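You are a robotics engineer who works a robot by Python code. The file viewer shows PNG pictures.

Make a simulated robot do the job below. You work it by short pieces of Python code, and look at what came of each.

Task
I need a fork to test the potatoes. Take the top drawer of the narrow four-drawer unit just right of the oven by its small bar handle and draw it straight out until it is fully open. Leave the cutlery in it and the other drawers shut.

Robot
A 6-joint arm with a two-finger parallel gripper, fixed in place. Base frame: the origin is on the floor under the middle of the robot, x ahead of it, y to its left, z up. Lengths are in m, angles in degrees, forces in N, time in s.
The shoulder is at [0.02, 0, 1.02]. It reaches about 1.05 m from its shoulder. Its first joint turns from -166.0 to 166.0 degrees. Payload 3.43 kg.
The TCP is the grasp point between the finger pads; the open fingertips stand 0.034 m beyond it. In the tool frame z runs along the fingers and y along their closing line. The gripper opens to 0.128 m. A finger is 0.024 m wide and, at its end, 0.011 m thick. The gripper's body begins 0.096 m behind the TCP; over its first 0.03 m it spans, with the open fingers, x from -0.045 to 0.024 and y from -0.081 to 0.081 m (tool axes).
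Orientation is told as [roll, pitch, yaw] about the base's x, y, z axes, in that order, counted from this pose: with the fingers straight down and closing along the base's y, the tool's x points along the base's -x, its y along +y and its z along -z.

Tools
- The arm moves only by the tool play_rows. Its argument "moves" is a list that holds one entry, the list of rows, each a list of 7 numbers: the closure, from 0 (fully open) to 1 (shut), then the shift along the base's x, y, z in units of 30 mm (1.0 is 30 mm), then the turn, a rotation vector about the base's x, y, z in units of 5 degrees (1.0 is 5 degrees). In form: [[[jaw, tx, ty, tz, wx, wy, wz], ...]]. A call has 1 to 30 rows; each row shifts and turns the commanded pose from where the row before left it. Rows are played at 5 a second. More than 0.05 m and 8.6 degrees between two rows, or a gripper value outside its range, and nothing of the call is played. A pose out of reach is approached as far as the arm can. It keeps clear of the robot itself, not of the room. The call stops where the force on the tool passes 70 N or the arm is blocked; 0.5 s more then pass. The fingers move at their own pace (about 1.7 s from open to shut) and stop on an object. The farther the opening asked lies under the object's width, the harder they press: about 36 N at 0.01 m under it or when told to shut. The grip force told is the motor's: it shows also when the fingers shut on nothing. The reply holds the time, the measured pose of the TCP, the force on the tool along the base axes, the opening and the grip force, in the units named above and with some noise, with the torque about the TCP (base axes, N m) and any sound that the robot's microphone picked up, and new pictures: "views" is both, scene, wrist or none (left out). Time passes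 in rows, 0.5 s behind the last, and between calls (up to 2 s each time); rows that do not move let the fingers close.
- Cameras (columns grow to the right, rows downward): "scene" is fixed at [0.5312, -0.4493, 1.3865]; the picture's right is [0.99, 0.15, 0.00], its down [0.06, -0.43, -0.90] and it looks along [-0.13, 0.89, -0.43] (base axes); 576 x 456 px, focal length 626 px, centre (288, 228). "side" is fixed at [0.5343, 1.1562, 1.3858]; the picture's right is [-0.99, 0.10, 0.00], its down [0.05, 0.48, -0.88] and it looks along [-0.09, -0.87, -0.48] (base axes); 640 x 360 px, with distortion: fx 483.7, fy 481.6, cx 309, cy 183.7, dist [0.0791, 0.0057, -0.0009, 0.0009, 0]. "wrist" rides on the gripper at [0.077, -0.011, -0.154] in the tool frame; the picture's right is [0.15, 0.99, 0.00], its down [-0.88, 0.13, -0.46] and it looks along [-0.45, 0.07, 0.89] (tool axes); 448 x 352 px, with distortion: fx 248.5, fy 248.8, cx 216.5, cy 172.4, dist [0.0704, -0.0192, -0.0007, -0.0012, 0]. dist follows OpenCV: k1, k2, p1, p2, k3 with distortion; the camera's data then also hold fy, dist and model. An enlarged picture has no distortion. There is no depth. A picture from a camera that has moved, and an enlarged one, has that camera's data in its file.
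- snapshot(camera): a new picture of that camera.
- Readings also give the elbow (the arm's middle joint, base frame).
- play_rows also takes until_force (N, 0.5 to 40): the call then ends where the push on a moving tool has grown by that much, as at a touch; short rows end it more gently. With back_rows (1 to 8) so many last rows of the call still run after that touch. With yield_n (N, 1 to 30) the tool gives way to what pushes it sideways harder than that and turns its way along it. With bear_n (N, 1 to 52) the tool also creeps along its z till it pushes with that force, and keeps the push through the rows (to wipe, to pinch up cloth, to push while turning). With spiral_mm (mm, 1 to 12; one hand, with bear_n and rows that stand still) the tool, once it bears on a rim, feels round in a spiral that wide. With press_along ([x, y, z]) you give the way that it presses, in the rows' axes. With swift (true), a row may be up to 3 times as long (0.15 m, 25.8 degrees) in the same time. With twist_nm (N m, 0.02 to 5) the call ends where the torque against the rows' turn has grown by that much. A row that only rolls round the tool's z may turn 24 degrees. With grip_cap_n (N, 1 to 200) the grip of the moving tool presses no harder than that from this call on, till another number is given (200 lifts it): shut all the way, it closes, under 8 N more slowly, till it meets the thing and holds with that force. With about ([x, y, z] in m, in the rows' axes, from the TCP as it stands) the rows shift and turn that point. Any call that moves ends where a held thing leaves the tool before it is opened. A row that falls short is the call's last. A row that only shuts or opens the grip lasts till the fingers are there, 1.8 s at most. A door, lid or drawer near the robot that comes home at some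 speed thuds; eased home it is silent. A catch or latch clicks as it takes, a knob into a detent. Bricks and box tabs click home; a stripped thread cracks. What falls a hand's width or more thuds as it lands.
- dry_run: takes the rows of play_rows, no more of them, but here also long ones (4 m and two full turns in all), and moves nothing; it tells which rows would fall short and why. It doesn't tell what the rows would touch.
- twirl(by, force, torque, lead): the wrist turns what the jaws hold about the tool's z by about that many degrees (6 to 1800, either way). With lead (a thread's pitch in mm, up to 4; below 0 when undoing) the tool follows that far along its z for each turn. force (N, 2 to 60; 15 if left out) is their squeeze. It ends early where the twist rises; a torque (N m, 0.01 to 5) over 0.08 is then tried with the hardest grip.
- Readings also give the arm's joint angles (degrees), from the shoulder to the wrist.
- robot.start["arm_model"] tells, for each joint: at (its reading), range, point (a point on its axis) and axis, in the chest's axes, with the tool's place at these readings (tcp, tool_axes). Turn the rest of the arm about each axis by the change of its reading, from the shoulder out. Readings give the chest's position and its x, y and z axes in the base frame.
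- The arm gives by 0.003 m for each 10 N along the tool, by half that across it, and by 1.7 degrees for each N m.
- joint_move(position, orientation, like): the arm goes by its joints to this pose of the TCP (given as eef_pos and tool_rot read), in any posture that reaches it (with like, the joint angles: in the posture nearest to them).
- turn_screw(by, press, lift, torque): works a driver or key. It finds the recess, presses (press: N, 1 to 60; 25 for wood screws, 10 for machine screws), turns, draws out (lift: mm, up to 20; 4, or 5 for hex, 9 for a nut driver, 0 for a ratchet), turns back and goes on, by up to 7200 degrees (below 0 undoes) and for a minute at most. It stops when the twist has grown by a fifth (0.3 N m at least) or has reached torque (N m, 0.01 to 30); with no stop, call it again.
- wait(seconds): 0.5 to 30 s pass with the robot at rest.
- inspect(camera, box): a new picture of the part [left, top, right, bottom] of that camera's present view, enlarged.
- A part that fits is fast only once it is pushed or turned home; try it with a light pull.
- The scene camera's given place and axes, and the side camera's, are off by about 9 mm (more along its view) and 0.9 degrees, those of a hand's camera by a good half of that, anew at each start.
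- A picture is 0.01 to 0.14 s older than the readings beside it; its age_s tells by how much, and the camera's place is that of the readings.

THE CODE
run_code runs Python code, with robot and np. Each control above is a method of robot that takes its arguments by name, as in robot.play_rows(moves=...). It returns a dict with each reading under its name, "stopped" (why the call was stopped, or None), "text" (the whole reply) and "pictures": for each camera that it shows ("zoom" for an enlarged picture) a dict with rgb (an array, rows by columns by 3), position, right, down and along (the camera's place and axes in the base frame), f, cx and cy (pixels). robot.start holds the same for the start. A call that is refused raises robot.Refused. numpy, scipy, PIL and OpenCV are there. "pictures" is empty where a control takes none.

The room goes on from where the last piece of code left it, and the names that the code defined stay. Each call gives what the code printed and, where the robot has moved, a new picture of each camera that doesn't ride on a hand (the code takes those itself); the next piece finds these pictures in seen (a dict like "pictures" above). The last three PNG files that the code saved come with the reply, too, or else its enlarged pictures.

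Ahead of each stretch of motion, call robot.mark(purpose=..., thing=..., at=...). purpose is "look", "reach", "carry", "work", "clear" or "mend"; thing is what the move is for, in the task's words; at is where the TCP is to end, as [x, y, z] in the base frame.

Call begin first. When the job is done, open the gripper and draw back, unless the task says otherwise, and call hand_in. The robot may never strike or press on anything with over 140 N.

Request:
begin()

```text
The code runs in /workdir/runs/start0.
t: 0.0
eef_pos: [0.3561, 0.4199, 0.9943]
tool_rot: [0.2, -0.1, 0.0]
ft_force: [0.0, -0.6, 0.5]
torque: [0.01, 0.02, 0.04]
width: 0.1283
gripper_force: 0.0
joint angles: [-51.3, 17.7, 0.0, 98.5, 0.1, 63.7, 51.2]
elbow: [0.1212, 0.123, 1.3879]
chest position: [-0.0003, -0.0006, 1.019]
chest axes: [[1.0, -0.0002, -0.0002], [0.0002, 1.0, -0.0001], [0.0002, 0.0001, 1.0]]
at 0 s; pictures: scene, side
```

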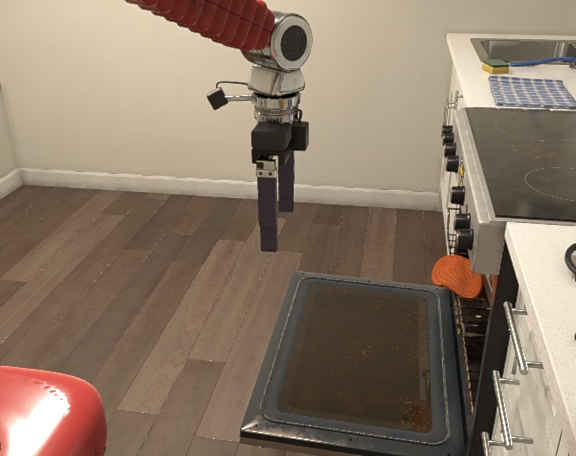

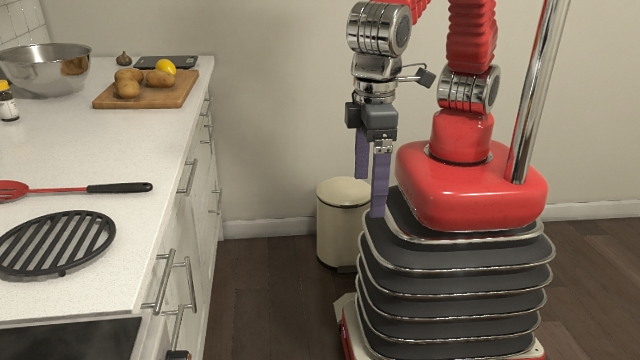

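```python
print(robot.start.keys())
print(robot.start['text'])
print(robot.start['arm_model'])
for k,v in robot.start['pictures'].items():
    print(k,{a:b for a,b in v.items() if a!='rgb'})
from PIL import Image
w=robot.snapshot(camera='wrist')
for k,v in w['pictures'].items():
    print(k,{a:b for a,b in v.items() if a!='rgb'})
    Image.fromarray(v['rgb']).resize((896,704),Image.LANCZOS).save('w0.png')
z1=robot.inspect(camera='scene',box=[440,280,576,456])
z2=robot.inspect(camera='side',box=[100,220,260,360])
for n,z in (('z1',z1),('z2',z2)):
    v=z['pictures']['zoom']
    print({a:b for a,b in v.items() if a!='rgb'}, v['rgb'].shape)
    Image.fromarray(v['rgb']).save(n+'.png')
```

```text
dict_keys(['stopped', 'text', 't', 'eef_pos', 'tool_rot', 'ft_force', 'torque', 'width', 'gripper_force', 'joint angles', 'elbow', 'chest position', 'chest axes', 'pictures', 'arm_model'])
t: 0.0
eef_pos: [0.3561, 0.4199, 0.9943]
tool_rot: [0.2, -0.1, 0.0]
ft_force: [0.0, -0.6, 0.5]
torque: [0.01, 0.02, 0.04]
width: 0.1283
gripper_force: 0.0
joint angles: [-51.3, 17.7, 0.0, 98.5, 0.1, 63.7, 51.2]
elbow: [0.1212, 0.123, 1.3879]
chest position: [-0.0003, -0.0006, 1.019]
chest axes: [[1.0, -0.0002, -0.0002], [0.0002, 1.0, -0.0001], [0.0002, 0.0001, 1.0]]
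{'at': [-51.26, 17.67, 0.0, 98.48, 0.12, 63.74, 51.21], 'range': [[-164.0, 164.0], [-84.0, 118.0], [0.0, 0.0], [2.0, 147.0], [-164.0, 164.0], [-115.0, 115.0], [-172.0, 172.0]], 'point': [[0.0198, 0.0, -0.1735], [0.0198, -0.0001, 0.0015], [0.0424, 0.0282, 0.1154], [0.1192, 0.124, 0.369], [0.2025, 0.2278, 0.3483], [0.3559, 0.419, 0.228], [0.3559, 0.4192, 0.158]], 'axis': [[0.0002, 0.0001, -1.0], [-0.78, 0.6258, -0.0001], [0.0, 0.0, 0.0], [-0.78, 0.6258, -0.0001], [0.5618, 0.7002, -0.4406], [-0.7794, 0.6265, 0.0017], [0.0, 0.0028, -1.0]], 'slides': [False, False, False, False, False, False, False], 'tcp': [0.3559, 0.4197, -0.023], 'tool_axes': [[-1.0, 0.0, 0.0], [0.0, 1.0, 0.0028], [0.0, 0.0028, -1.0]]}
scene {'position': array([ 0.5312, -0.4493,  1.3865]), 'right': array([0.9892, 0.1467, 0.    ]), 'down': array([ 0.0632, -0.4258, -0.9026]), 'along': array([-0.1325,  0.8928, -0.4305]), 'f': 626.0, 'cx': 288.0, 'cy': 228.0, 'age_s': 0.034}
wrist {'position': array([0.2787, 0.4088, 1.1469]), 'right': array([-0.1463,  0.9893,  0.0044]), 'down': array([0.8811, 0.1283, 0.4551]), 'along': array([ 0.4497,  0.0705, -0.8904]), 'f': 248.5, 'cx': 216.5, 'cy': 172.4, 'fy': 248.8, 'dist': array([ 0.0704, -0.0192, -0.0007, -0.0012,  0.    ]), 'model': 'radial', 'age_s': 0.025}
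side {'position': array([0.5343, 1.1562, 1.3858]), 'right': array([-0.9945,  0.1047,  0.    ]), 'down': array([ 0.0505,  0.4794, -0.8761]), 'along': array([-0.0918, -0.8713, -0.482 ]), 'f': 483.7, 'cx': 309.0, 'cy': 183.7, 'fy': 481.6, 'dist': array([ 0.0791,  0.0057, -0.0009,  0.0009,  0.    ]), 'model': 'radial', 'age_s': 0.046}
wrist {'position': array([0.2787, 0.4088, 1.1469]), 'right': array([-0.1463,  0.9893,  0.0044]), 'down': array([0.8811, 0.1283, 0.4551]), 'along': array([ 0.4497,  0.0705, -0.8904]), 'f': 248.5, 'cx': 216.5, 'cy': 172.4, 'fy': 248.8, 'dist': array([ 0.0704, -0.0192, -0.0007, -0.0012,  0.    ]), 'model': 'radial', 'age_s': 0.025}
{'position': array([ 0.5312, -0.4493,  1.3865]), 'right': array([0.9892, 0.1467, 0.    ]), 'down': array([ 0.0632, -0.4258, -0.9026]), 'along': array([-0.1325,  0.8928, -0.4305]), 'f': 1621.8, 'cx': -170.2, 'cy': -134.7, 'age_s': 0.034} (456, 576, 3)
{'position': array([0.5343, 1.1562, 1.3858]), 'right': array([-0.9945,  0.1047,  0.    ]), 'down': array([ 0.0505,  0.4794, -0.8761]), 'along': array([-0.0918, -0.8713, -0.482 ]), 'f': 1244.6, 'cx': 647.6, 'cy': -92.8, 'age_s': 0.046} (358, 640, 3)
at 0 s; pictures: w0.png, z1.png, z2.png
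```

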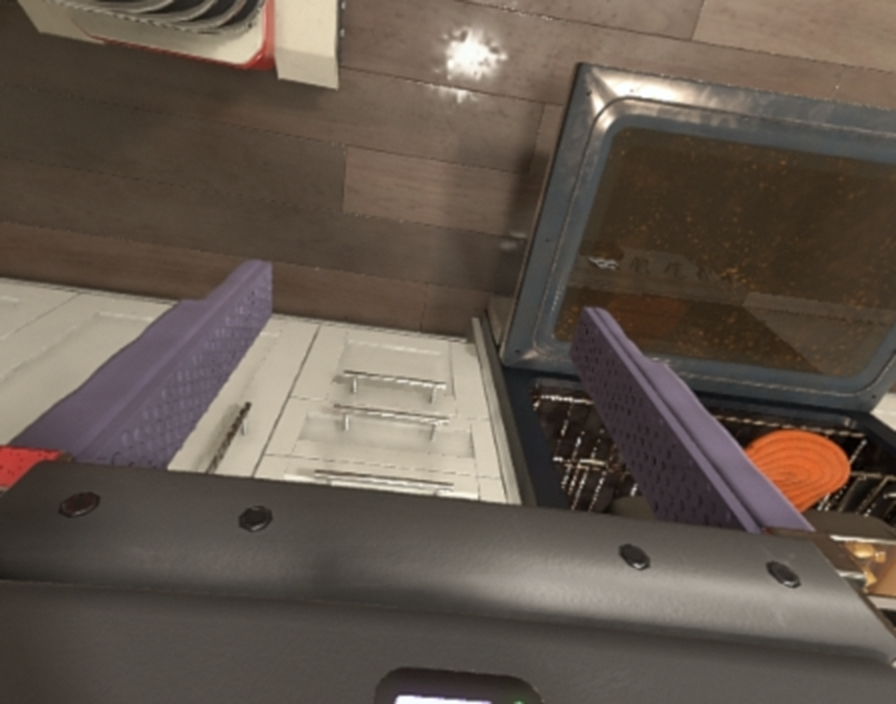

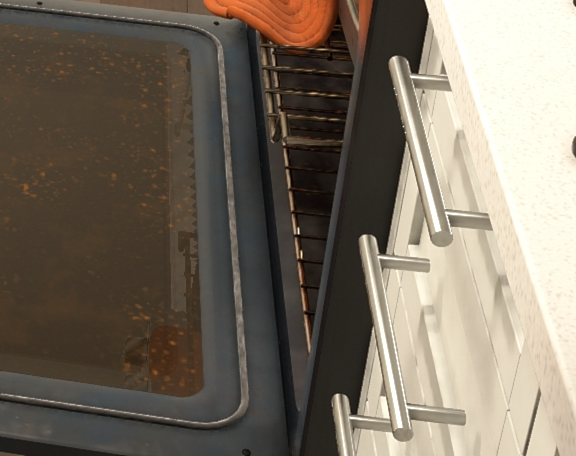

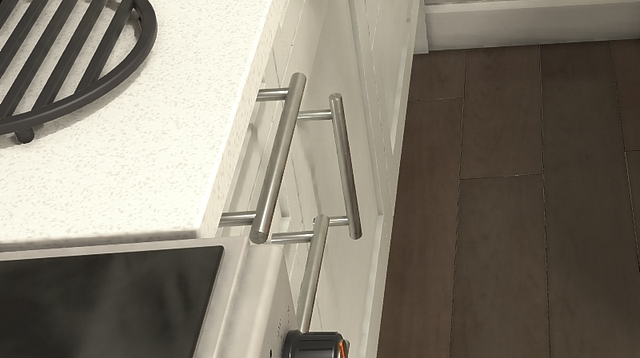

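```python
import cv2
def ray(c,u,v):
    if 'dist' in c and c.get('dist') is not None:
        K=np.array([[c['f'],0,c['cx']],[0,c.get('fy',c['f']),c['cy']],[0,0,1]])
        p=cv2.undistortPoints(np.array([[[u,v]]],float),K,np.array(c['dist'],float))[0,0]
    else:
        p=[(u-c['cx'])/c['f'],(v-c['cy'])/c['f']]
    d=np.array(c['right'])*p[0]+np.array(c['down'])*p[1]+np.array(c['along'])
    return np.array(c['position']),d/np.linalg.norm(d)
def tri(*rs):
    A=np.zeros((3,3));b=np.zeros(3)
    for o,d in rs:
        M=np.eye(3)-np.outer(d,d);A+=M;b+=M@o
    p=np.linalg.solve(A,b)
    return p,[round(float(np.linalg.norm(np.cross(p-o,d))),4) for o,d in rs]
def proj(c,P):
    q=np.array(P)-c['position']; q=np.array([q@c['right'],q@c['down'],q@c['along']])
    if c.get('dist') is not None:
        K=np.array([[c['f'],0,c['cx']],[0,c.get('fy',c['f']),c['cy']],[0,0,1]])
        return cv2.projectPoints(q[None],np.zeros(3),np.zeros(3),K,np.array(c['dist'],float))[0][0,0]
    return np.array([c['cx']+c['f']*q[0]/q[2],c['cy']+c['f']*q[1]/q[2]])
np.set_printoptions(precision=4,suppress=True)
a=z1['pictures']['zoom'];b=z2['pictures']['zoom'];W0=w['pictures']['wrist']
S=robot.start['pictures']['scene'];D=robot.start['pictures']['side']
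print('end+y',tri(ray(a,398,63),ray(b,259,237)))
print('end-y',tri(ray(a,442,238),ray(b,298,79)))
print('2nd -y',tri(ray(a,402,434),ray(b,322,220), ray(W0,315/2,473/2)))
print('2nd -y',tri(ray(a,402,434),ray(b,322,220)))
print('2nd +y',tri(ray(a,367,241),ray(W0,453/2,486/2)))
print('3rd +y',tri(ray(a,339,400),ray(W0,449/2,420/2)))
print('counter corner',tri(ray(S,507,223),ray(b,197,231)))
z3=robot.inspect(camera='scene',box=[470,270,576,400])
z4=robot.inspect(camera='side',box=[110,230,216,330])
z5=robot.inspect(camera='wrist',box=[100,140,280,270])
for n,z in (('z3',z3),('z4',z4),('z5',z5)):
    v=z['pictures']['zoom']
    Image.fromarray(v['rgb']).resize((v['rgb'].shape[1]*2,v['rgb'].shape[0]*2),Image.LANCZOS).save(n+'.png')
```

```text
end+y (array([0.7483, 0.5089, 0.7989]), [0.0222, 0.0222])
end-y (array([0.7459, 0.3295, 0.7958]), [0.0203, 0.0203])
2nd -y (array([0.744 , 0.3279, 0.6456]), [0.023, 0.0183, 0.0059])
2nd -y (array([0.7457, 0.3315, 0.6479]), [0.0205, 0.0205])
2nd +y (array([0.7614, 0.5142, 0.6396]), [0.0169, 0.0169])
3rd +y (array([0.7592, 0.5132, 0.4931]), [0.0178, 0.0178])
counter corner (array([0.7494, 0.6128, 0.9035]), [0.0223, 0.0223])
at 0 s; pictures: z3.png, z4.png, z5.png
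```

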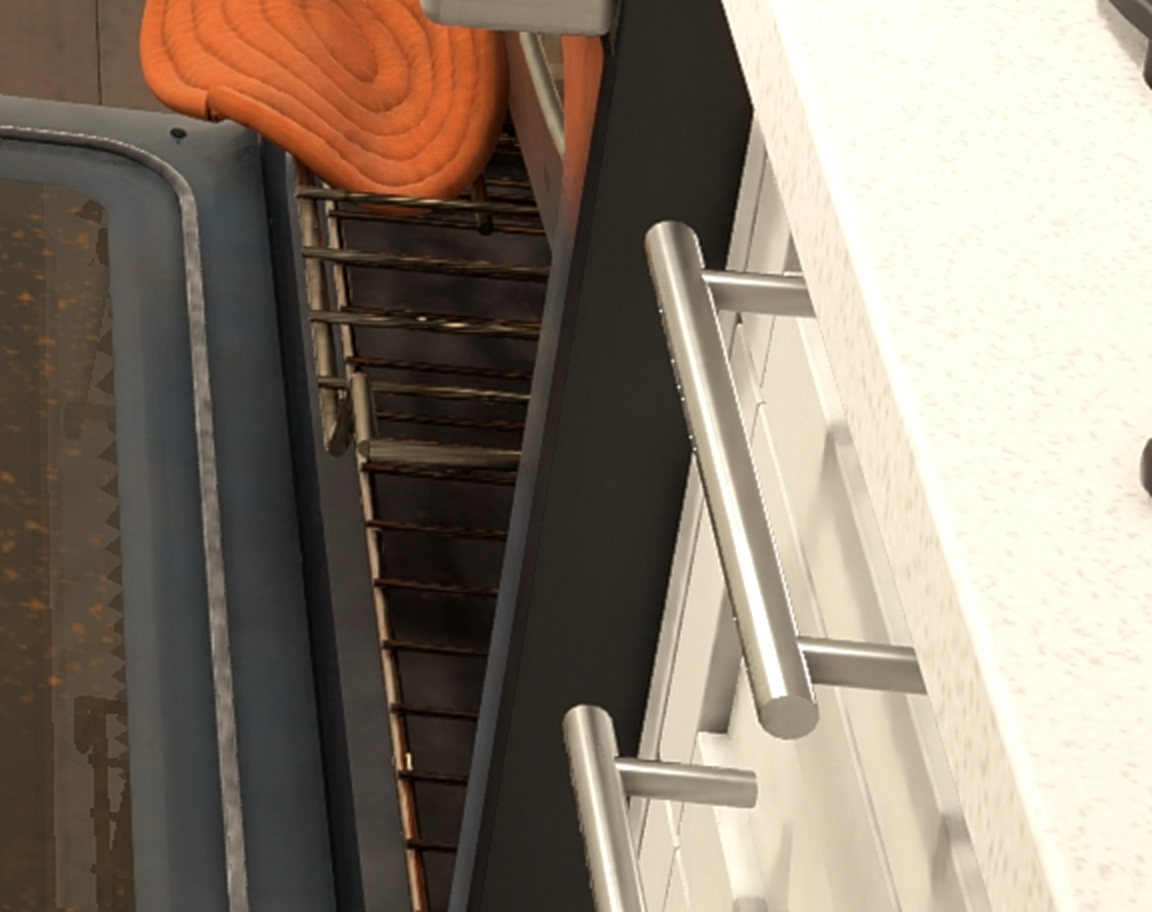

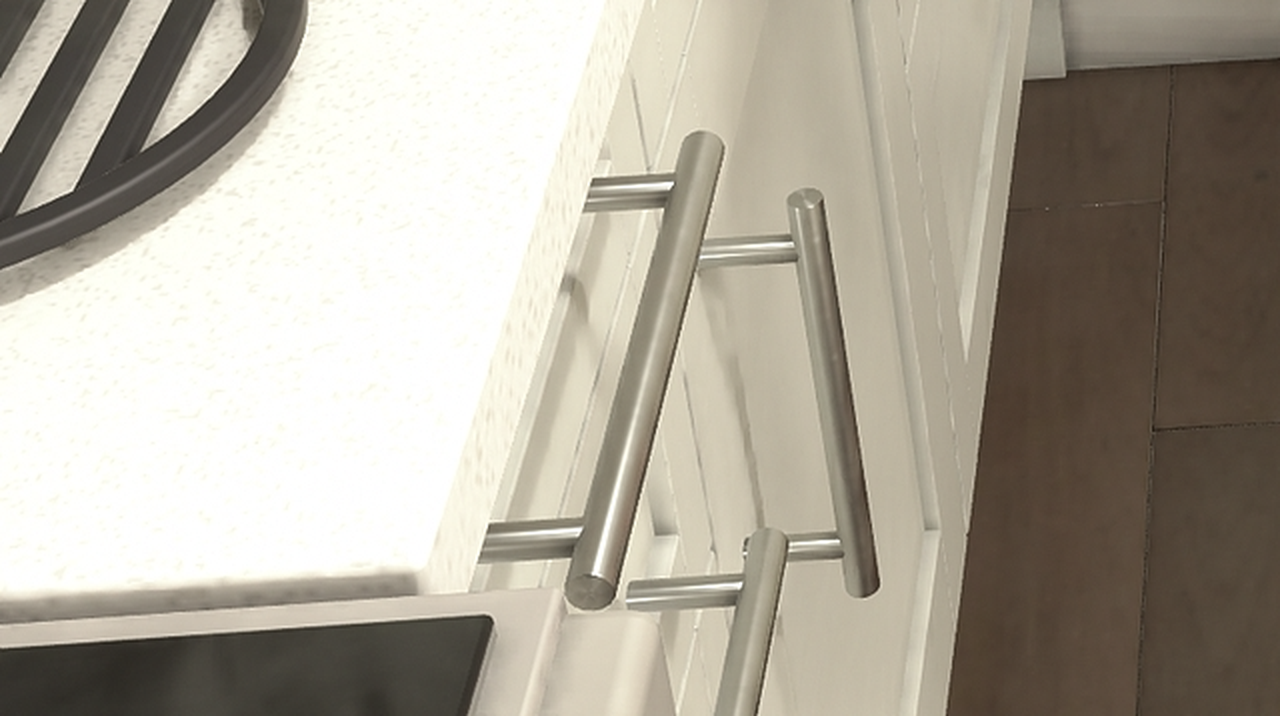

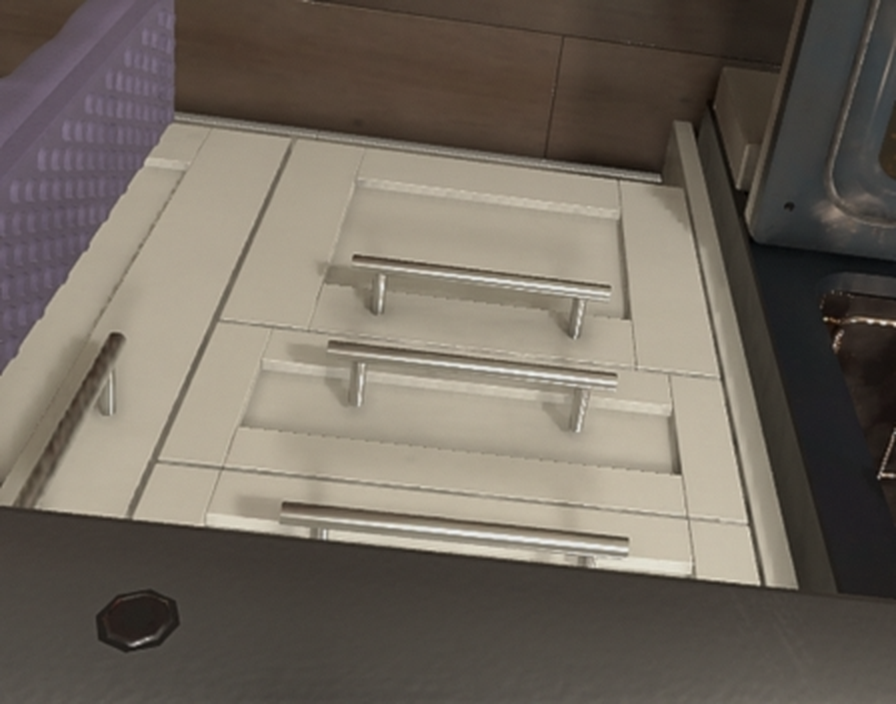

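```python
from scipy.spatial.transform import Rotation as Rot
R0=np.diag([-1.,1,-1])
def toolR(rpy): return Rot.from_euler('xyz',rpy,degrees=True).as_matrix()@R0
p0=np.array(robot.start['eef_pos']);Rt=toolR(robot.start['tool_rot'])
z6=robot.inspect(camera='scene',box=[220,160,340,260])
z7=robot.inspect(camera='side',box=[300,130,460,230])
z8=robot.inspect(camera='wrist',box=[90,90,350,250])
from PIL import ImageDraw
for n,z in (('z6',z6),('z7',z7),('z8',z8)):
    v=z['pictures']['zoom']
    im=Image.fromarray(v['rgb']).resize((v['rgb'].shape[1]*2,v['rgb'].shape[0]*2),Image.LANCZOS)
    d=ImageDraw.Draw(im)
    for sy in (-1,1):
        for sx in (-1,1):
            for t in (0,0.011):
                P=p0+Rt@np.array([sx*0.012,sy*(0.064+t),0.034])
                u=proj(v,P)*2
                print(n,sy,sx,t,u)
                d.ellipse([u[0]-2,u[1]-2,u[0]+2,u[1]+2],fill='lime')
    im.save(n+'.png')
```

```text
z6 -1 -1 0 [382.5166 815.7833]
z6 -1 -1 0.011 [369.5845 847.3402]
z6 -1 1 0 [237.2875 806.0042]
z6 -1 1 0.011 [222.8487 837.3465]
z6 1 -1 0 [515.0427 492.3936]
z6 1 -1 0.011 [525.0854 467.8875]
z6 1 1 0 [385.3159 484.6788]
z6 1 1 0.011 [396.5379 460.3192]
z7 -1 -1 0 [443.7874 312.7323]
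z7 -1 -1 0.011 [436.3217 293.9553]
z7 -1 1 0 [532.6737 308.4922]
z7 -1 1 0.011 [524.3076 289.8038]
z7 1 -1 0 [543.7414 564.1281]
z7 1 -1 0.011 [553.6402 589.0246]
z7 1 1 0 [644.6433 558.6099]
z7 1 1 0.011 [655.7279 583.3707]
z8 -1 -1 0 [151.4498 304.138 ]
z8 -1 -1 0.011 [103.507  297.7763]
z8 -1 1 0 [151.471  205.0462]
z8 -1 1 0.011 [100.8333 197.9431]
z8 1 -1 0 [684.6177 374.8852]
z8 1 -1 0.011 [728.4143 380.6967]
z8 1 1 0 [713.2092 283.8433]
z8 1 1 0.011 [759.2389 290.3001]
at 0 s; pictures: z6.png, z7.png, z8.png
```

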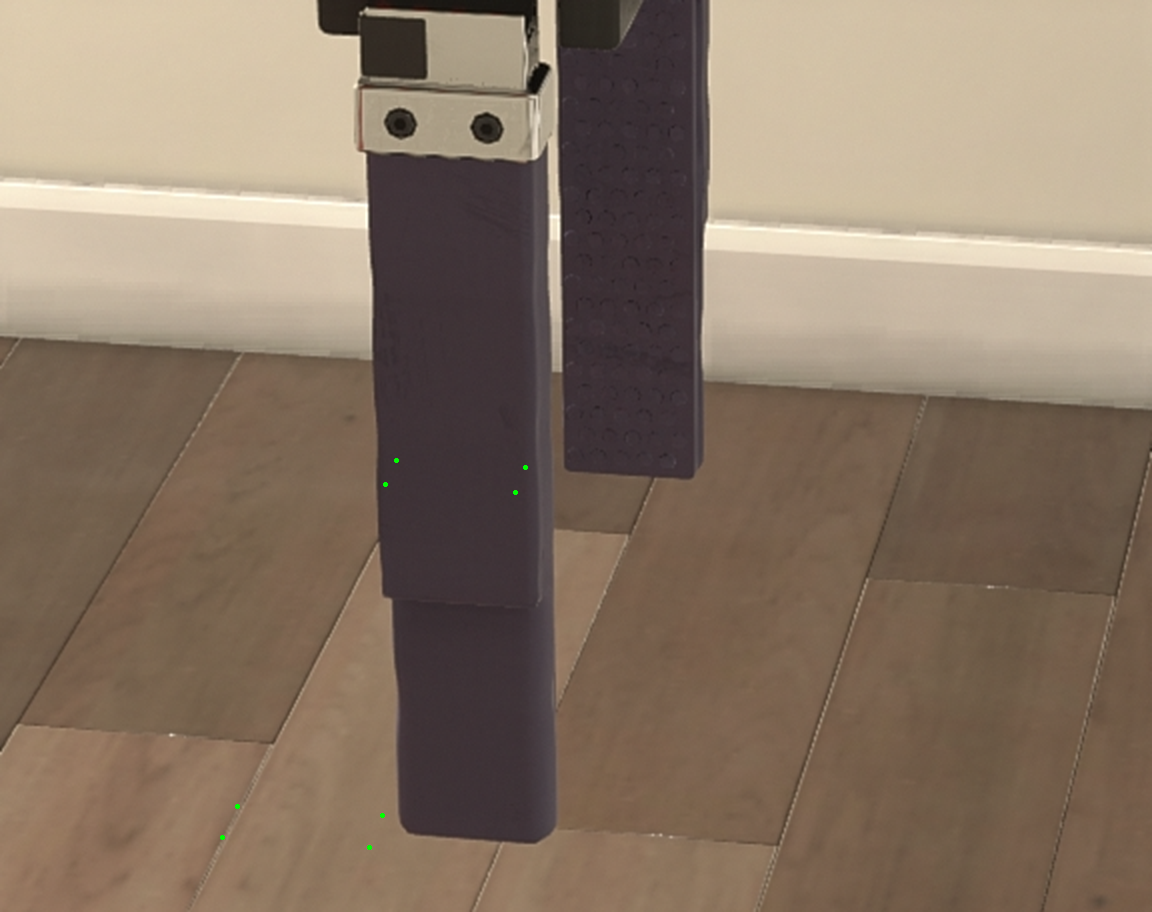

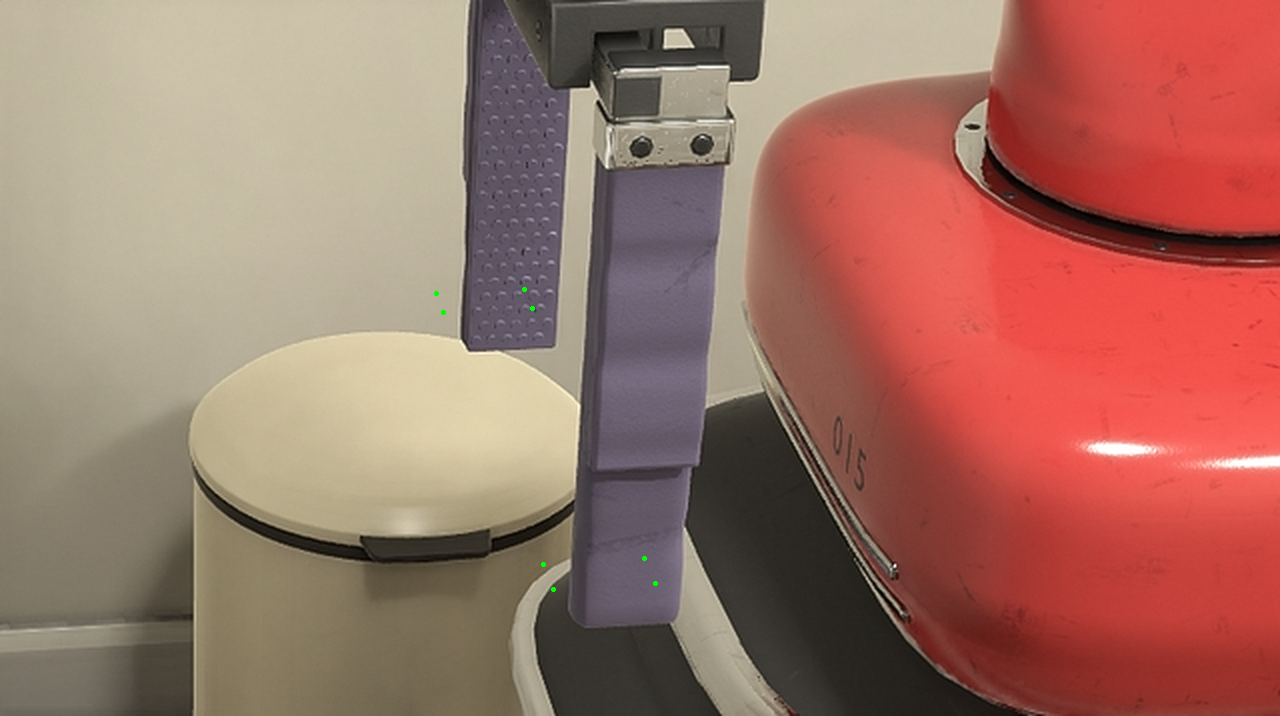

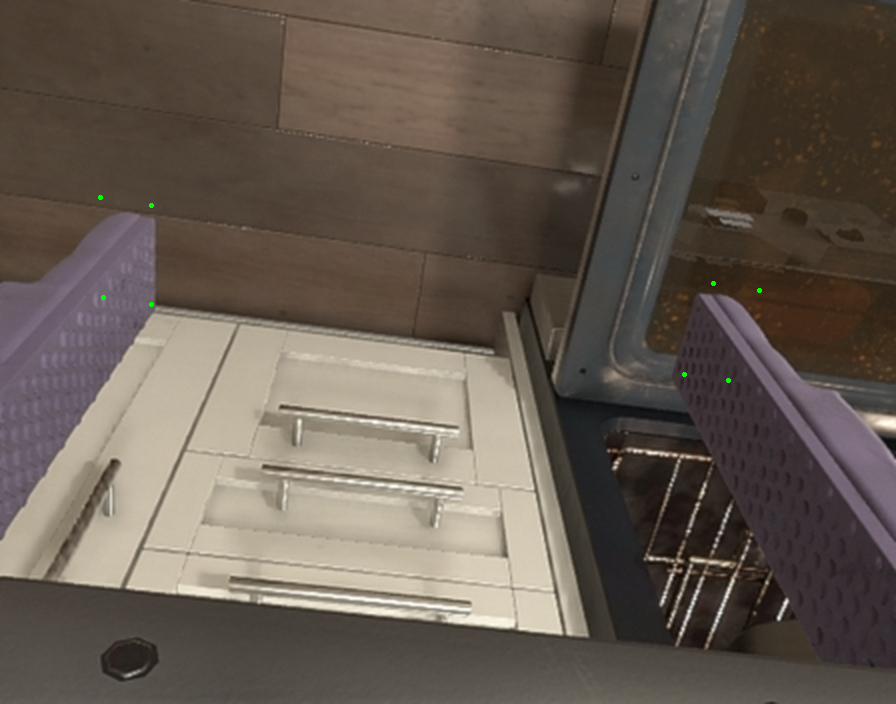

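```python
from scipy.optimize import least_squares
def Z(z): return z['pictures']['zoom']
def corr(c,x):
    R=Rot.from_rotvec(x[3:6]).as_matrix()
    c2={k:v for k,v in c.items()}
    c2['position']=c['position']+x[:3]
    for k in('right','down','along'): c2[k]=R@c[k]
    return c2
def tp(x,y,z): return p0+Rt@np.array([x,y,z])
# params: 0-5 scene, 6-11 side, 12-17 wrist, 18 xh,19 yc,20 yaw,21 half len,22-25 z, 26 post half spacing, 27 standoff, 28 vy, 29 vz, 30-32 counter corner
def cab(x,dx,dy,z):
    c,s=np.cos(x[20]),np.sin(x[20])
    return np.array([x[18]+c*dx-s*dy,x[19]+s*dx+c*dy,z])
obs=[(0,Z(z6),lambda x:tp(0,-0.0735,0.034),(472/2,838/2),2),
(0,Z(z6),lambda x:tp(0,0.064,0.034),(630/2,475/2),2),
(1,Z(z7),lambda x:tp(0,-0.064,0.034),(511/2,349/2),2),
(1,Z(z7),lambda x:tp(0,0.0735,0.034),(628/2,626/2),2),
(2,Z(z8),lambda x:tp(0,-0.064,0.034),(155/2,262/2),1.5),
(2,Z(z8),lambda x:tp(0,0.064,0.034),(686/2,336/2),1.5),
(0,Z(z3),lambda x:cab(x,0,-x[21],x[22]),(790/2,717/2),1),
(0,Z(z3),lambda x:cab(x,0,x[21],x[22]),(670/2,241/2),1.5),
(0,Z(z3),lambda x:cab(x,0,x[21],x[23]),(587/2,723/2),1.5),
(0,Z(z3),lambda x:cab(x,x[27],x[26],x[23]),(754/2,790/2),1.5),
(0,Z(z1),lambda x:cab(x,0,-x[21],x[23]),(402.5,434),1),
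(0,Z(z1),lambda x:cab(x,x[27],-x[26],x[23]),(464,417.5),1),
(0,Z(z1),lambda x:cab(x,0,x[21],x[24]),(339.5,400),1),
(1,Z(z4),lambda x:cab(x,0,x[21],x[22]),(590/2,591/2),1),
(1,Z(z4),lambda x:cab(x,0,-x[21],x[22]),(703/2,148/2),1.5),
(1,Z(z4),lambda x:cab(x,0,-x[21],x[23]),(768/2,543/2),1.5),
(1,Z(z4),lambda x:cab(x,x[27],-x[26],x[23]),(630/2,596/2),1.5),
(1,Z(z4),lambda x:cab(x,0,x[28],x[29]+x[21]),(805/2,201/2),1.5),
(1,Z(z4),lambda x:cab(x,0,x[28],x[29]-x[21]),(862/2,586/2),1.5),
(2,Z(z5),lambda x:cab(x,0,x[28],x[29]-x[21]),(117/2,339/2),1.5),
(2,Z(z5),lambda x:cab(x,0,-x[21],x[23]),(282/2,512/2),1),
(2,Z(z5),lambda x:cab(x,0,x[21],x[23]),(628/2,548/2),1),
(2,Z(z5),lambda x:cab(x,0,-x[21],x[24]),(329/2,348/2),1),
(2,Z(z5),lambda x:cab(x,0,x[21],x[24]),(617/2,382/2),1),
(2,Z(z5),lambda x:cab(x,0,-x[21],x[25]),(353/2,261/2),1),
(2,Z(z5),lambda x:cab(x,0,x[21],x[25]),(611/2,293/2),1),
(2,Z(z5),lambda x:cab(x,x[27],-x[26],x[24]),(356/2,403/2),1),
(2,Z(z5),lambda x:cab(x,x[27],x[26],x[24]),(577/2,429/2),1),
]
def res(x):
    r=[]
    for i,c,P,uv,s in obs:
        r+=list((proj(corr(c,x[6*i:6*i+6]),P(x))-np.array(uv))/s)
    for i,k in enumerate((1,1,0.55)):
        r+=list(x[6*i:6*i+3]/(0.008*k))+list(x[6*i+3:6*i+6]/np.radians(0.8*k))
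    return np.array(r)
x0=np.r_[np.zeros(18),0.73,0.42,0,0.09,0.8,0.65,0.5,0.35,0.064,0.035,-0.2,0.6]
sol=least_squares(res,x0);X=sol.x
cov=np.linalg.inv(sol.jac.T@sol.jac)
print(X[:18].reshape(3,6));print(X[18:]);print(np.sqrt(np.diag(cov))[18:]);print(sol.fun.round(1))
```

```text
[[-0.0051  0.0112  0.0124 -0.0195  0.0078  0.0256]
 [-0.001   0.0019  0.0089 -0.0041 -0.0019  0.0087]
 [-0.0033 -0.0012  0.0033  0.0088 -0.0019  0.0018]]
[ 0.7341  0.4195  0.0012  0.0893  0.8012  0.6527  0.5051  0.3989  0.0702
  0.0384 -0.2154  0.6018]
[0.0022 0.0019 0.0041 0.0005 0.0018 0.0027 0.0038 0.0049 0.0006 0.0005
 0.0021 0.0036]
[ 0.9 -0.3 -0.9 -0.2  0.3  0.5 -0.7 -0.1 -0.8  0.2  0.7 -0.6 -0.5 -0.6
  0.1  0.5 -0.2  0.8 -0.3 -0.   0.5 -0.2  0.3  0.5  0.2 -0.2  0.6  0.3
 -0.5 -0.2 -0.  -0.1 -0.3 -0.  -0.6 -3.5  0.9  2.9  0.6 -2.1  0.7  0.9
 -0.8  0.6  0.5  0.8 -0.9  0.1  1.   0.5 -0.9 -0.2  0.4 -0.  -0.3 -0.9
 -0.6  1.4  1.6 -1.4  0.6  1.8 -0.1  0.2  1.1 -0.3 -0.1  0.6 -0.7 -0.3
  0.8  1.1 -0.3  0.2]
at 0 s; pictures: none, as the robot has not moved
```

```python
AM=robot.start['arm_model'];CH=np.array(robot.start['chest position'])
def fk(q):
    R=np.eye(3);t=np.zeros(3);pts=[]
    for i in range(7):
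        ax=np.array(AM['axis'][i]);pt=np.array(AM['point'][i])
        pts.append(R@pt+t+CH)
        if np.linalg.norm(ax)<.5: continue
        Ri=Rot.from_rotvec(ax/np.linalg.norm(ax)*np.radians(q[i]-AM['at'][i])).as_matrix()
        t=R@(pt-Ri@pt)+t;R=R@Ri
    return R@np.array(AM['tcp'])+t+CH,R@np.array(AM['tool_axes']).T,pts
def ik(p,R,q0):
    def f(q):
        pp,RR,_=fk(q)
        return np.r_[(pp-p)*100,Rot.from_matrix(RR@R.T).as_rotvec()*30,(q-q0)*1e-4]
    s=least_squares(f,q0);return s.x
RA=np.array([[0,1,0],[0,0,1],[1,0,0]],float).T
RB=np.array([[0,-1,0],[0,0,-1],[1,0,0]],float).T
def ease(n):
    v=np.minimum(1,np.minimum(np.arange(1,n+1),np.arange(n,0,-1))/4.0);return v/v.sum()
def rows_to(p_from,R_from,p_to,R_to,n,j0,j1):
    rv=np.degrees(Rot.from_matrix(R_to@R_from.T).as_rotvec());dp=np.array(p_to)-p_from
    e=ease(n);c=np.cumsum(e)
    return [[float(np.clip(j0+(j1-j0)*c[i],0,1))]+list(map(float,dp*e[i]/0.03))+list(map(float,rv*e[i]/5)) for i in range(n)]
pre=np.array([0.64,0.4195,0.801])
for nm,RG in(('A',RA),('B',RB)):
    q=np.array(AM['at']);rv=Rot.from_matrix(RG@Rt.T).as_rotvec()
    print(nm)
    for s in np.linspace(0,1,9):
        q=ik(p0+(pre-p0)*s,Rot.from_rotvec(rv*s).as_matrix()@Rt,q);print(round(s,2),q.round(0))
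    for x in (0.72,0.6,0.5,0.4,0.3,0.2):
        q=ik(np.array([x,0.4195,0.801]),RG,q);print('x',x,q.round(0),fk(q)[2][3].round(2),fk(q)[2][5].round(2))
    rows=rows_to(p0,Rt,pre,RG,20,0,0.55)+[[0.55,0.08/0.03,0,0,0,0,0]]+[[1,-0.1/0.03,0,0,0,0,0]]*5
    print(robot.dry_run(moves=[rows])['text'])
```

```text
A
0.0 [-51.  18.  -0.  99.   0.  63.  51.]
0.12 [-49.  16.  -0. 106.  -2.  46.  60.]
0.25 [-48.  15.  -0. 113. -10.  28.  74.]
0.38 [-47.  18.  -0. 119. -50.  12. 120.]
0.5 [ -47.   23.   -0.  122. -126.   19.  205.]
0.62 [ -48.   32.   -0.  121. -140.   37.  229.]
0.75 [ -48.   42.   -0.  116. -140.   53.  240.]
0.88 [ -49.   53.   -0.  108. -135.   66.  248.]
1.0 [ -49.   64.   -0.   95. -129.   76.  254.]
x 0.72 [ -43.   68.   -0.   83. -133.   69.  249.] [0.3  0.26 1.13] [0.47 0.42 0.8 ]
x 0.6 [ -52.   62.   -0.  100. -127.   79.  256.] [0.25 0.29 1.17] [0.35 0.42 0.8 ]
x 0.5 [ -61.   60.   -0.  110. -118.   85.  260.] [0.19 0.32 1.19] [0.25 0.42 0.8 ]
x 0.4 [ -73.   58.   -0.  116. -107.   88.  265.] [0.13 0.34 1.2 ] [0.15 0.42 0.8 ]
x 0.3 [-86.  58.  -0. 119. -94.  90. 267.] [0.04 0.36 1.2 ] [0.05 0.42 0.8 ]
x 0.2 [-100.   58.   -0.  118.  -80.   91.  266.] [-0.04  0.35  1.2 ] [-0.05  0.42  0.8 ]
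would fall short: row 10, 11, 12, 13, 14, 15, 16, 17, 18, 19, 20, 21, 22, 23, 24, 25, 26 (row 10: joint 6 at its end (1 is at the shoulder); short by 0.019 m and 7.0 degrees; no clear posture reaches the last pose from here; it does with the tool turned by [0.0, 30.0, 0.0] degrees about the base axes)
B
0.0 [-51.  18.  -0.  99.   0.  63.  51.]
0.12 [-54.  23.  -0.  96. -14.  63.  52.]
0.25 [-56.  27.  -0.  95. -28.  62.  53.]
0.38 [-58.  32.  -0.  95. -43.  60.  55.]
0.5 [-58.  37.  -0.  96. -60.  59.  60.]
0.62 [-58.  43.  -0.  97. -77.  60.  65.]
0.75 [-56.  49.  -0.  98. -95.  64.  70.]
0.88 [ -53.   56.   -0.   97. -112.   69.   74.]
1.0 [ -49.   64.   -0.   95. -129.   76.   74.]
x 0.72 [ -43.   68.   -0.   83. -133.   69.   69.] [0.3  0.26 1.13] [0.47 0.42 0.8 ]
x 0.6 [ -52.   62.   -0.  100. -127.   79.   76.] [0.25 0.29 1.17] [0.35 0.42 0.8 ]
x 0.5 [ -61.   60.   -0.  110. -118.   85.   80.] [0.19 0.32 1.19] [0.25 0.42 0.8 ]
x 0.4 [ -73.   58.   -0.  116. -107.   88.   85.] [0.13 0.34 1.2 ] [0.15 0.42 0.8 ]
x 0.3 [-86.  58.  -0. 119. -94.  90.  87.] [0.04 0.36 1.2 ] [0.05 0.42 0.8 ]
x 0.2 [-100.   58.   -0.  118.  -80.   91.   86.] [-0.04  0.35  1.2 ] [-0.05  0.42  0.8 ]
would fall short: row 26 (row 26: the arm would meet the robot's body; short by 0.022 m and 0.0 degrees; no clear posture reaches the last pose from here; it does with the tool turned by [0.0, -21.0, -21.0] degrees about the base axes)
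at 0 s; pictures: scene, side
```

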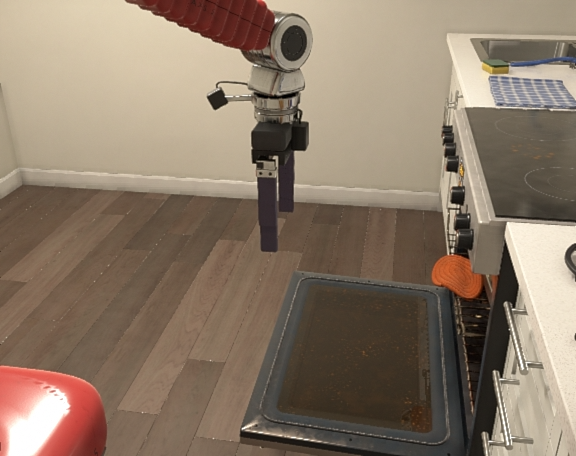

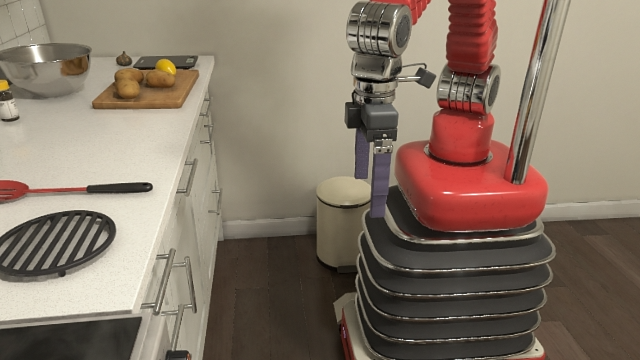

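```python
for tilt,yaw in((0,0),(10,0),(20,0),(0,-10),(10,-10),(0,-20)):
    RG=Rot.from_euler('z',yaw,degrees=True).as_matrix()@Rot.from_euler('y',tilt,degrees=True).as_matrix()@RB
    rows=rows_to(p0,Rt,pre,RG,12,0,0.55)+[[0.55,0.08/0.03,0,0,0,0,0]]+[[1,-0.1/0.03,0,0,0,0,0]]*4+[[1,-0.02/0.03,0,0,0,0,0]]*8
    print(tilt,yaw,robot.dry_run(moves=[rows])['text'])
```

```text
0 0 would fall short: row 22, 23, 24, 25 (row 22: the arm would meet the robot's body; short by 0.02 m and 0.0 degrees; no clear posture reaches the last pose from here)
10 0 would fall short: row 22, 23, 24, 25 (row 22: the arm would meet the robot's body; short by 0.016 m and 0.0 degrees; no clear posture reaches the last pose from here)
20 0 would fall short: row 22, 23, 24, 25 (row 22: the arm would meet the robot's body; short by 0.005 m and 0.0 degrees; no clear posture reaches the last pose from here; it does with the tool turned by [-7.0, 21.0, -20.0] degrees about the base axes)
0 -10 would fall short: row 22, 23, 24, 25 (row 22: the arm would meet the robot's body; short by 0.014 m and 0.0 degrees; no clear posture reaches the last pose from here)
10 -10 would fall short: row 22, 23, 24, 25 (row 22: the arm would meet the robot's body; short by 0.01 m and 0.0 degrees; no clear posture reaches the last pose from here; it does with the tool turned by [0.0, 22.0, -21.0] degrees about the base axes)
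0 -20 would fall short: row 23, 24, 25 (row 23: the arm would meet the robot's body; short by 0.02 m and 0.0 degrees; no clear posture reaches the last pose from here; it does with the tool turned by [0.0, 0.0, -30.0] degrees about the base axes)
at 0 s; pictures: scene, side
```

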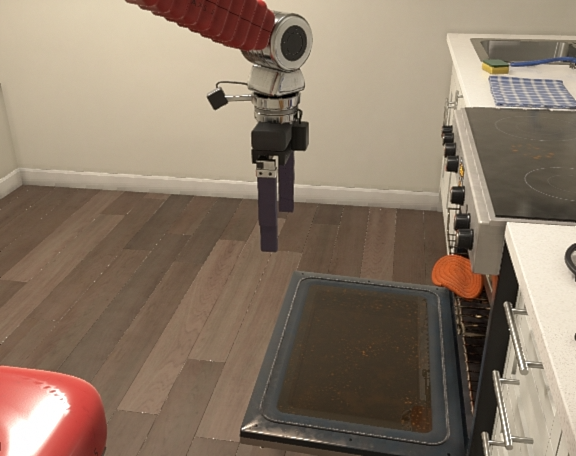

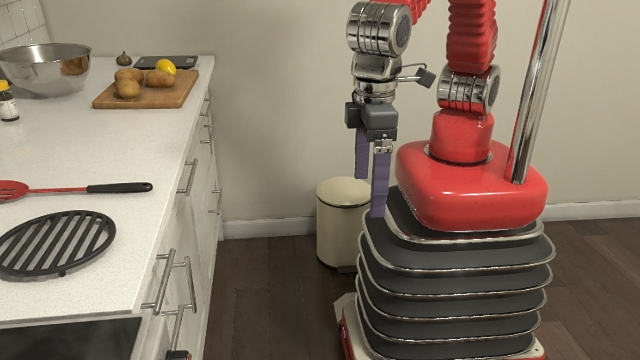

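```python
pre=np.array([0.65,0.4195,0.801])
robot.mark(purpose='reach',thing='small bar handle of the top drawer',at=[0.72,0.4195,0.801])
rows=rows_to(p0,Rt,pre,RB,19,0,0.6)
print(np.linalg.norm(np.array(rows)[:,4:],axis=1).max()*5)
r=robot.play_rows(moves=[rows],views='wrist')
print(r['text'])
W1=r['pictures']['wrist']
def save(v,n,k=2): Image.fromarray(v['rgb']).resize((v['rgb'].shape[1]*k,v['rgb'].shape[0]*k),Image.LANCZOS).save(n+'.png')
save(W1,'w1')
za=robot.inspect(camera='scene',box=[420,270,576,400]);save(Z(za),'za')
zb=robot.inspect(camera='side',box=[110,225,290,335]);save(Z(zb),'zb')
```

```text
7.50360948822436
t: 5.0
eef_pos: [0.6494, 0.4196, 0.8028]
tool_rot: [-90.1, 0.0, 89.7]
ft_force: [-0.3, 0.0, -0.5]
torque: [-0.01, -0.01, 0.02]
width: 0.0522
gripper_force: 0.1
joint angles: [-48.0, 63.9, 0.0, 93.7, -129.6, 75.3, 72.9]
elbow: [0.272, 0.2802, 1.1586]
joints allow a turn about the tool's z of: [100.0, -240.0]
chest position: [-0.0001, -0.0006, 1.019]
chest axes: [[1.0, -0.0002, -0.0004], [0.0002, 1.0, -0.0001], [0.0004, 0.0001, 1.0]]
at 5 s; pictures: scene, side, w1.png, za.png, zb.png
```

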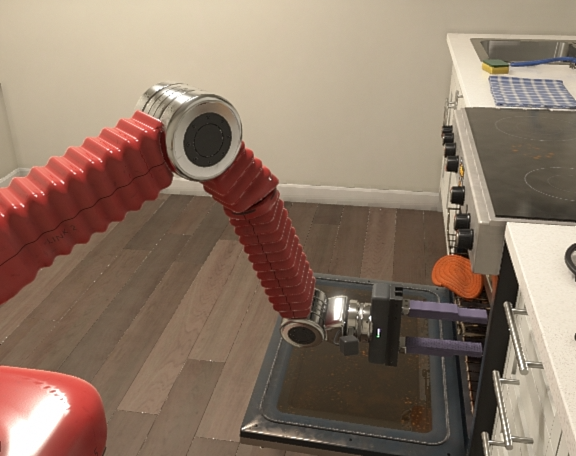

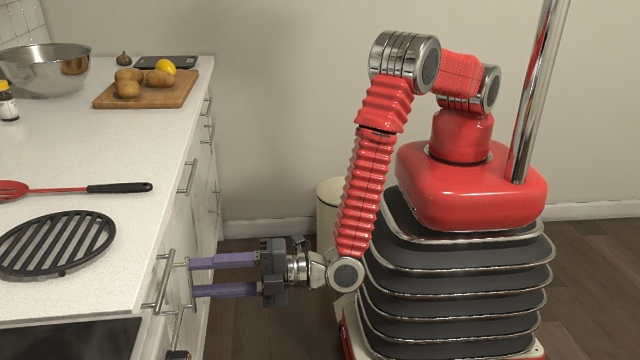

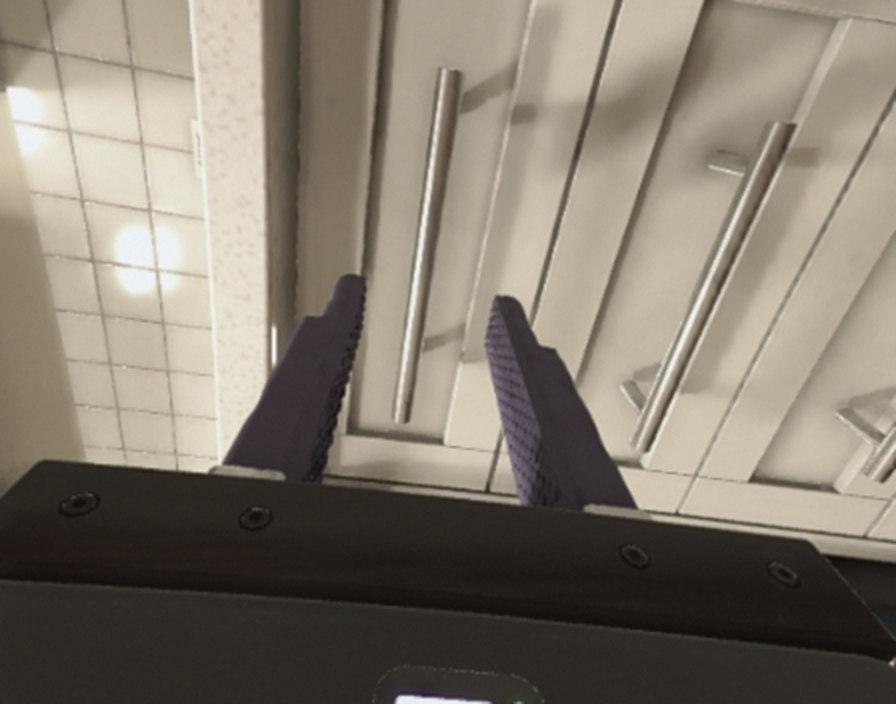

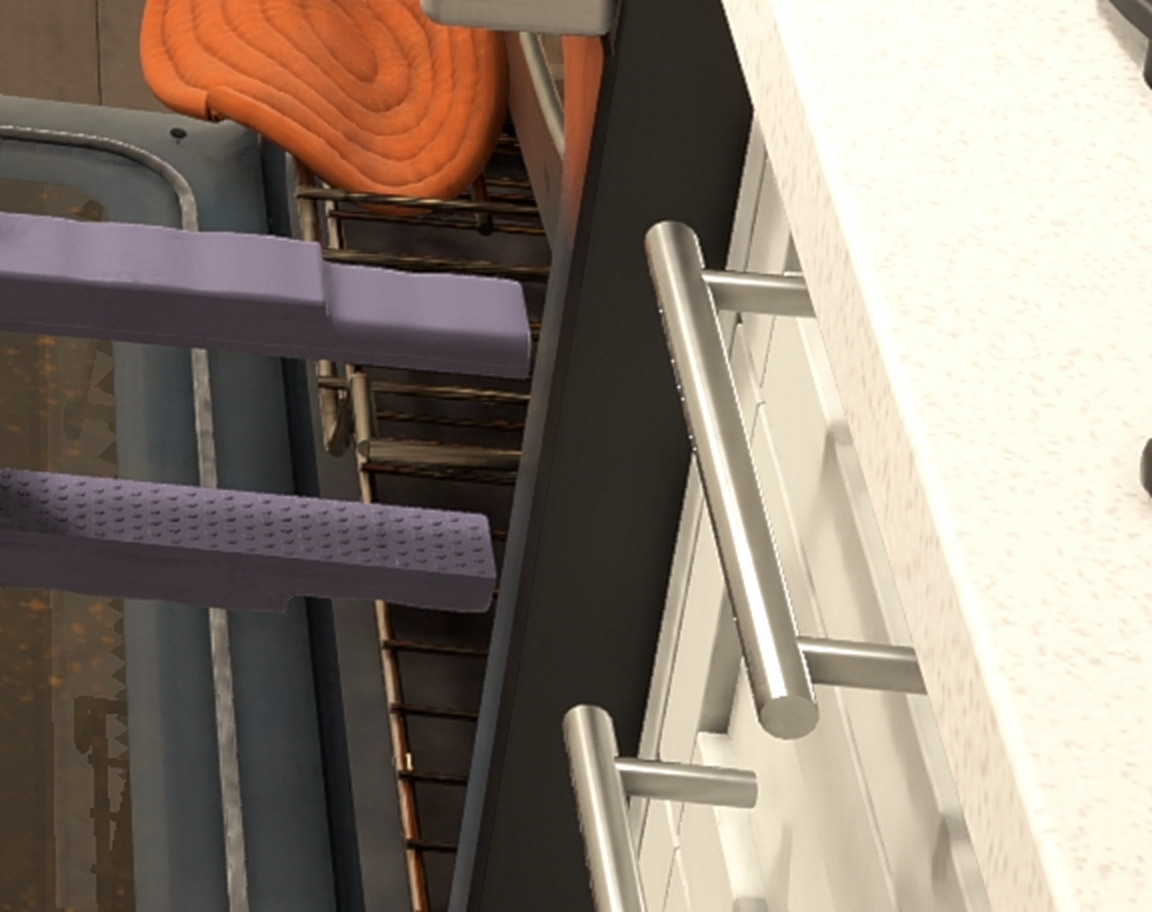

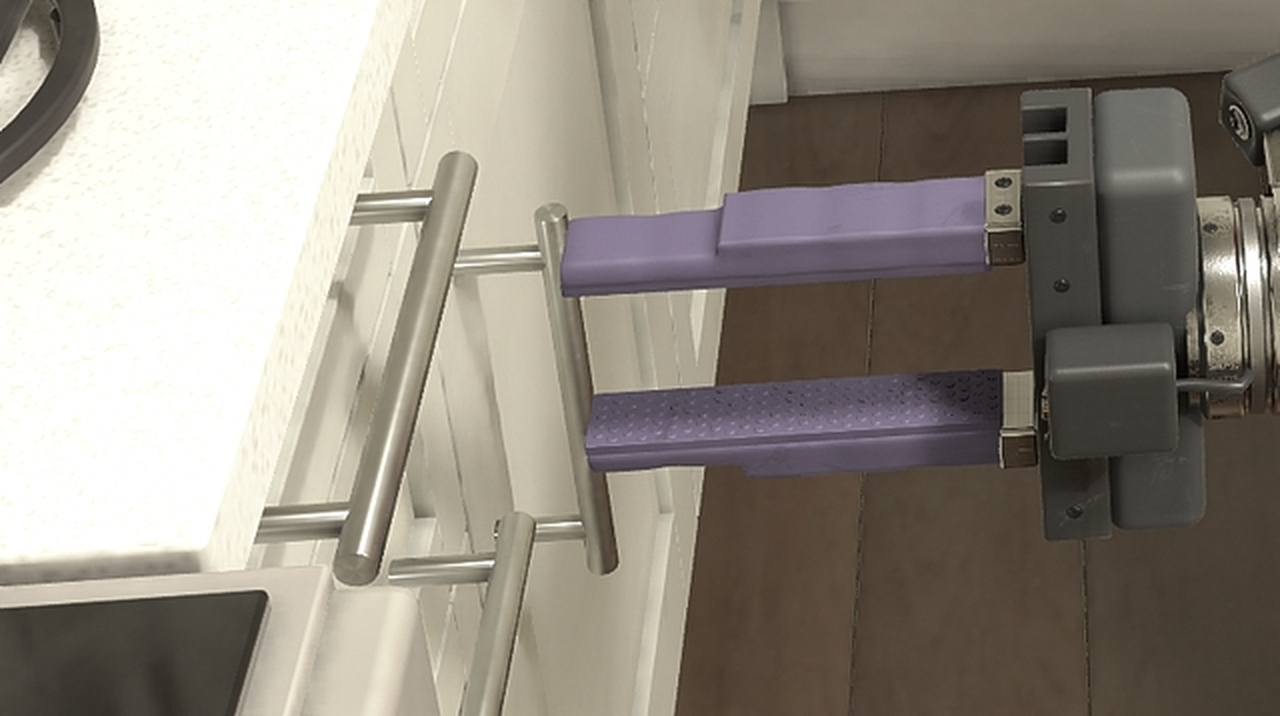

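```python
p1=np.array(r['eef_pos']);R1=toolR(r['tool_rot'])
def tp1(x,y,z): return p1+R1@np.array([x,y,z])
hw=0.0261
obs2=obs+[
(0,Z(za),lambda x:tp1(0,hw,0.034),(492/2,547/2),1.5),
(0,Z(za),lambda x:tp1(0.012,-hw,0.034),(529/2,378/2),1.5),
(1,Z(zb),lambda x:tp1(0,hw,0.034),(588/2,421/2),1.5),
(1,Z(zb),lambda x:tp1(-0.012,-hw,0.034),(562/2,297/2),1.5),
(3,W1,lambda x:cab(x,0,-x[21],x[22]),(451/2,69/2),0.7),
(3,W1,lambda x:cab(x,0,x[21],x[22]),(401/2,419/2),0.7),
(3,W1,lambda x:cab(x,0,-x[21],x[23]),(782/2,123/2),0.7),
(3,W1,lambda x:cab(x,0,x[21],x[23]),(639/2,447/2),0.7),
(3,W1,lambda x:cab(x,x[27],-x[26],x[23]),(712/2,159/2),1),
(3,W1,lambda x:cab(x,x[27],x[26],x[23]),(626/2,386/2),1),
]
def res2(x):
    rr=[];Q=R1@Rt.T
    for i,c,P,uv,s in obs2:
        e=x[6*i:6*i+6] if i<3 else np.r_[Q@x[12:15],Q@x[15:18]]
        rr+=list((proj(corr(c,e),P(x))-np.array(uv))/s)
    for i,k in enumerate((1,1,0.55)):
        rr+=list(x[6*i:6*i+3]/(0.008*k))+list(x[6*i+3:6*i+6]/np.radians(0.8*k))
    return np.array(rr)
sol=least_squares(res2,X,loss='soft_l1');X=sol.x
cov=np.linalg.inv(sol.jac.T@sol.jac)
print(X[:18].reshape(3,6));print(X[18:]);print(np.sqrt(np.diag(cov))[18:]);print(sol.fun.round(1))
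```

```text
[[-0.0033  0.0185  0.0005 -0.0109  0.0048  0.0316]
 [-0.0042 -0.0009 -0.0025 -0.0141 -0.0028  0.0102]
 [-0.0055 -0.0012  0.0057  0.0089 -0.0051  0.0059]]
[ 0.7296  0.4214  0.0035  0.0894  0.8057  0.6605  0.5151  0.4101  0.0699
  0.038  -0.2132  0.6156]
[0.0005 0.0006 0.0037 0.0004 0.0006 0.0008 0.0016 0.0029 0.0005 0.0005
 0.0022 0.004 ]
[ 0.  -0.5 -0.1  0.2  0.3  0.9 -0.5 -0.2 -0.3  0.6 -1.5  0.1 -0.6 -0.8
  0.1  0.1 -0.2 -0.  -0.1 -0.3  0.3 -0.2  0.4  0.2 -0.2 -0.1  0.3  0.7
 -0.  -0.2  0.2 -0.3 -0.4  0.2 -1.3 -8.2  0.6  1.9  0.  -1.   0.   0.5
 -0.   0.7 -0.1  0.6 -0.2  0.3  0.4  0.3 -0.2 -0.1  0.2 -0.2 -0.1 -0.8
  0.5  0.6  0.   3.2  0.2 -2.2  0.   0.   0.4  0.3 -0.4 -1.4 -0.  -0.4
  0.2 -0.5  2.5  0.2  0.4 -0.2 -0.4  2.3  0.1 -0.8  0.3  2.3 -0.5 -0.1
 -0.3 -1.  -0.2  0.7 -1.2 -0.3  1.3  1.2 -0.7  0.8]
at 5 s; pictures: none, as the robot has not moved
```

```python
g=np.array([0.7185,0.421,0.8057])
robot.mark(purpose='reach',thing='small bar handle of the top drawer',at=list(map(float,g)))
dp=g-p1
e=np.array([.12,.22,.25,.22,.13,.06])
jaw=[0.6,0.62,0.65,0.68,0.7,0.72]
rows=[[jaw[i]]+list(map(float,dp*e[i]/0.03))+[0,0,0] for i in range(6)]+[[1,0,0,0,0,0,0]]
r=robot.play_rows(moves=[rows],views='wrist')
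print(r['text'])
save(r['pictures']['wrist'],'w2')
za=robot.inspect(camera='scene',box=[420,270,576,400]);save(Z(za),'za')
zb=robot.inspect(camera='side',box=[110,225,290,335]);save(Z(zb),'zb')
```

```text
t: 7.3
eef_pos: [0.7201, 0.4212, 0.8053]
tool_rot: [-90.0, 0.0, 90.0]
ft_force: [0.1, 0.0, 0.2]
torque: [0.01, 0.03, -0.01]
width: 0.012
gripper_force: 35.9
joint angles: [-43.2, 67.2, 0.0, 83.5, -132.9, 69.2, 69.0]
elbow: [0.2998, 0.2626, 1.134]
joints allow a turn about the tool's z of: [100.0, -240.0]
chest position: [-0.0001, -0.0006, 1.019]
chest axes: [[1.0, -0.0001, -0.0004], [0.0001, 1.0, -0.0001], [0.0004, 0.0001, 1.0]]
at 7 s; pictures: scene, side, w2.png, za.png, zb.png
```

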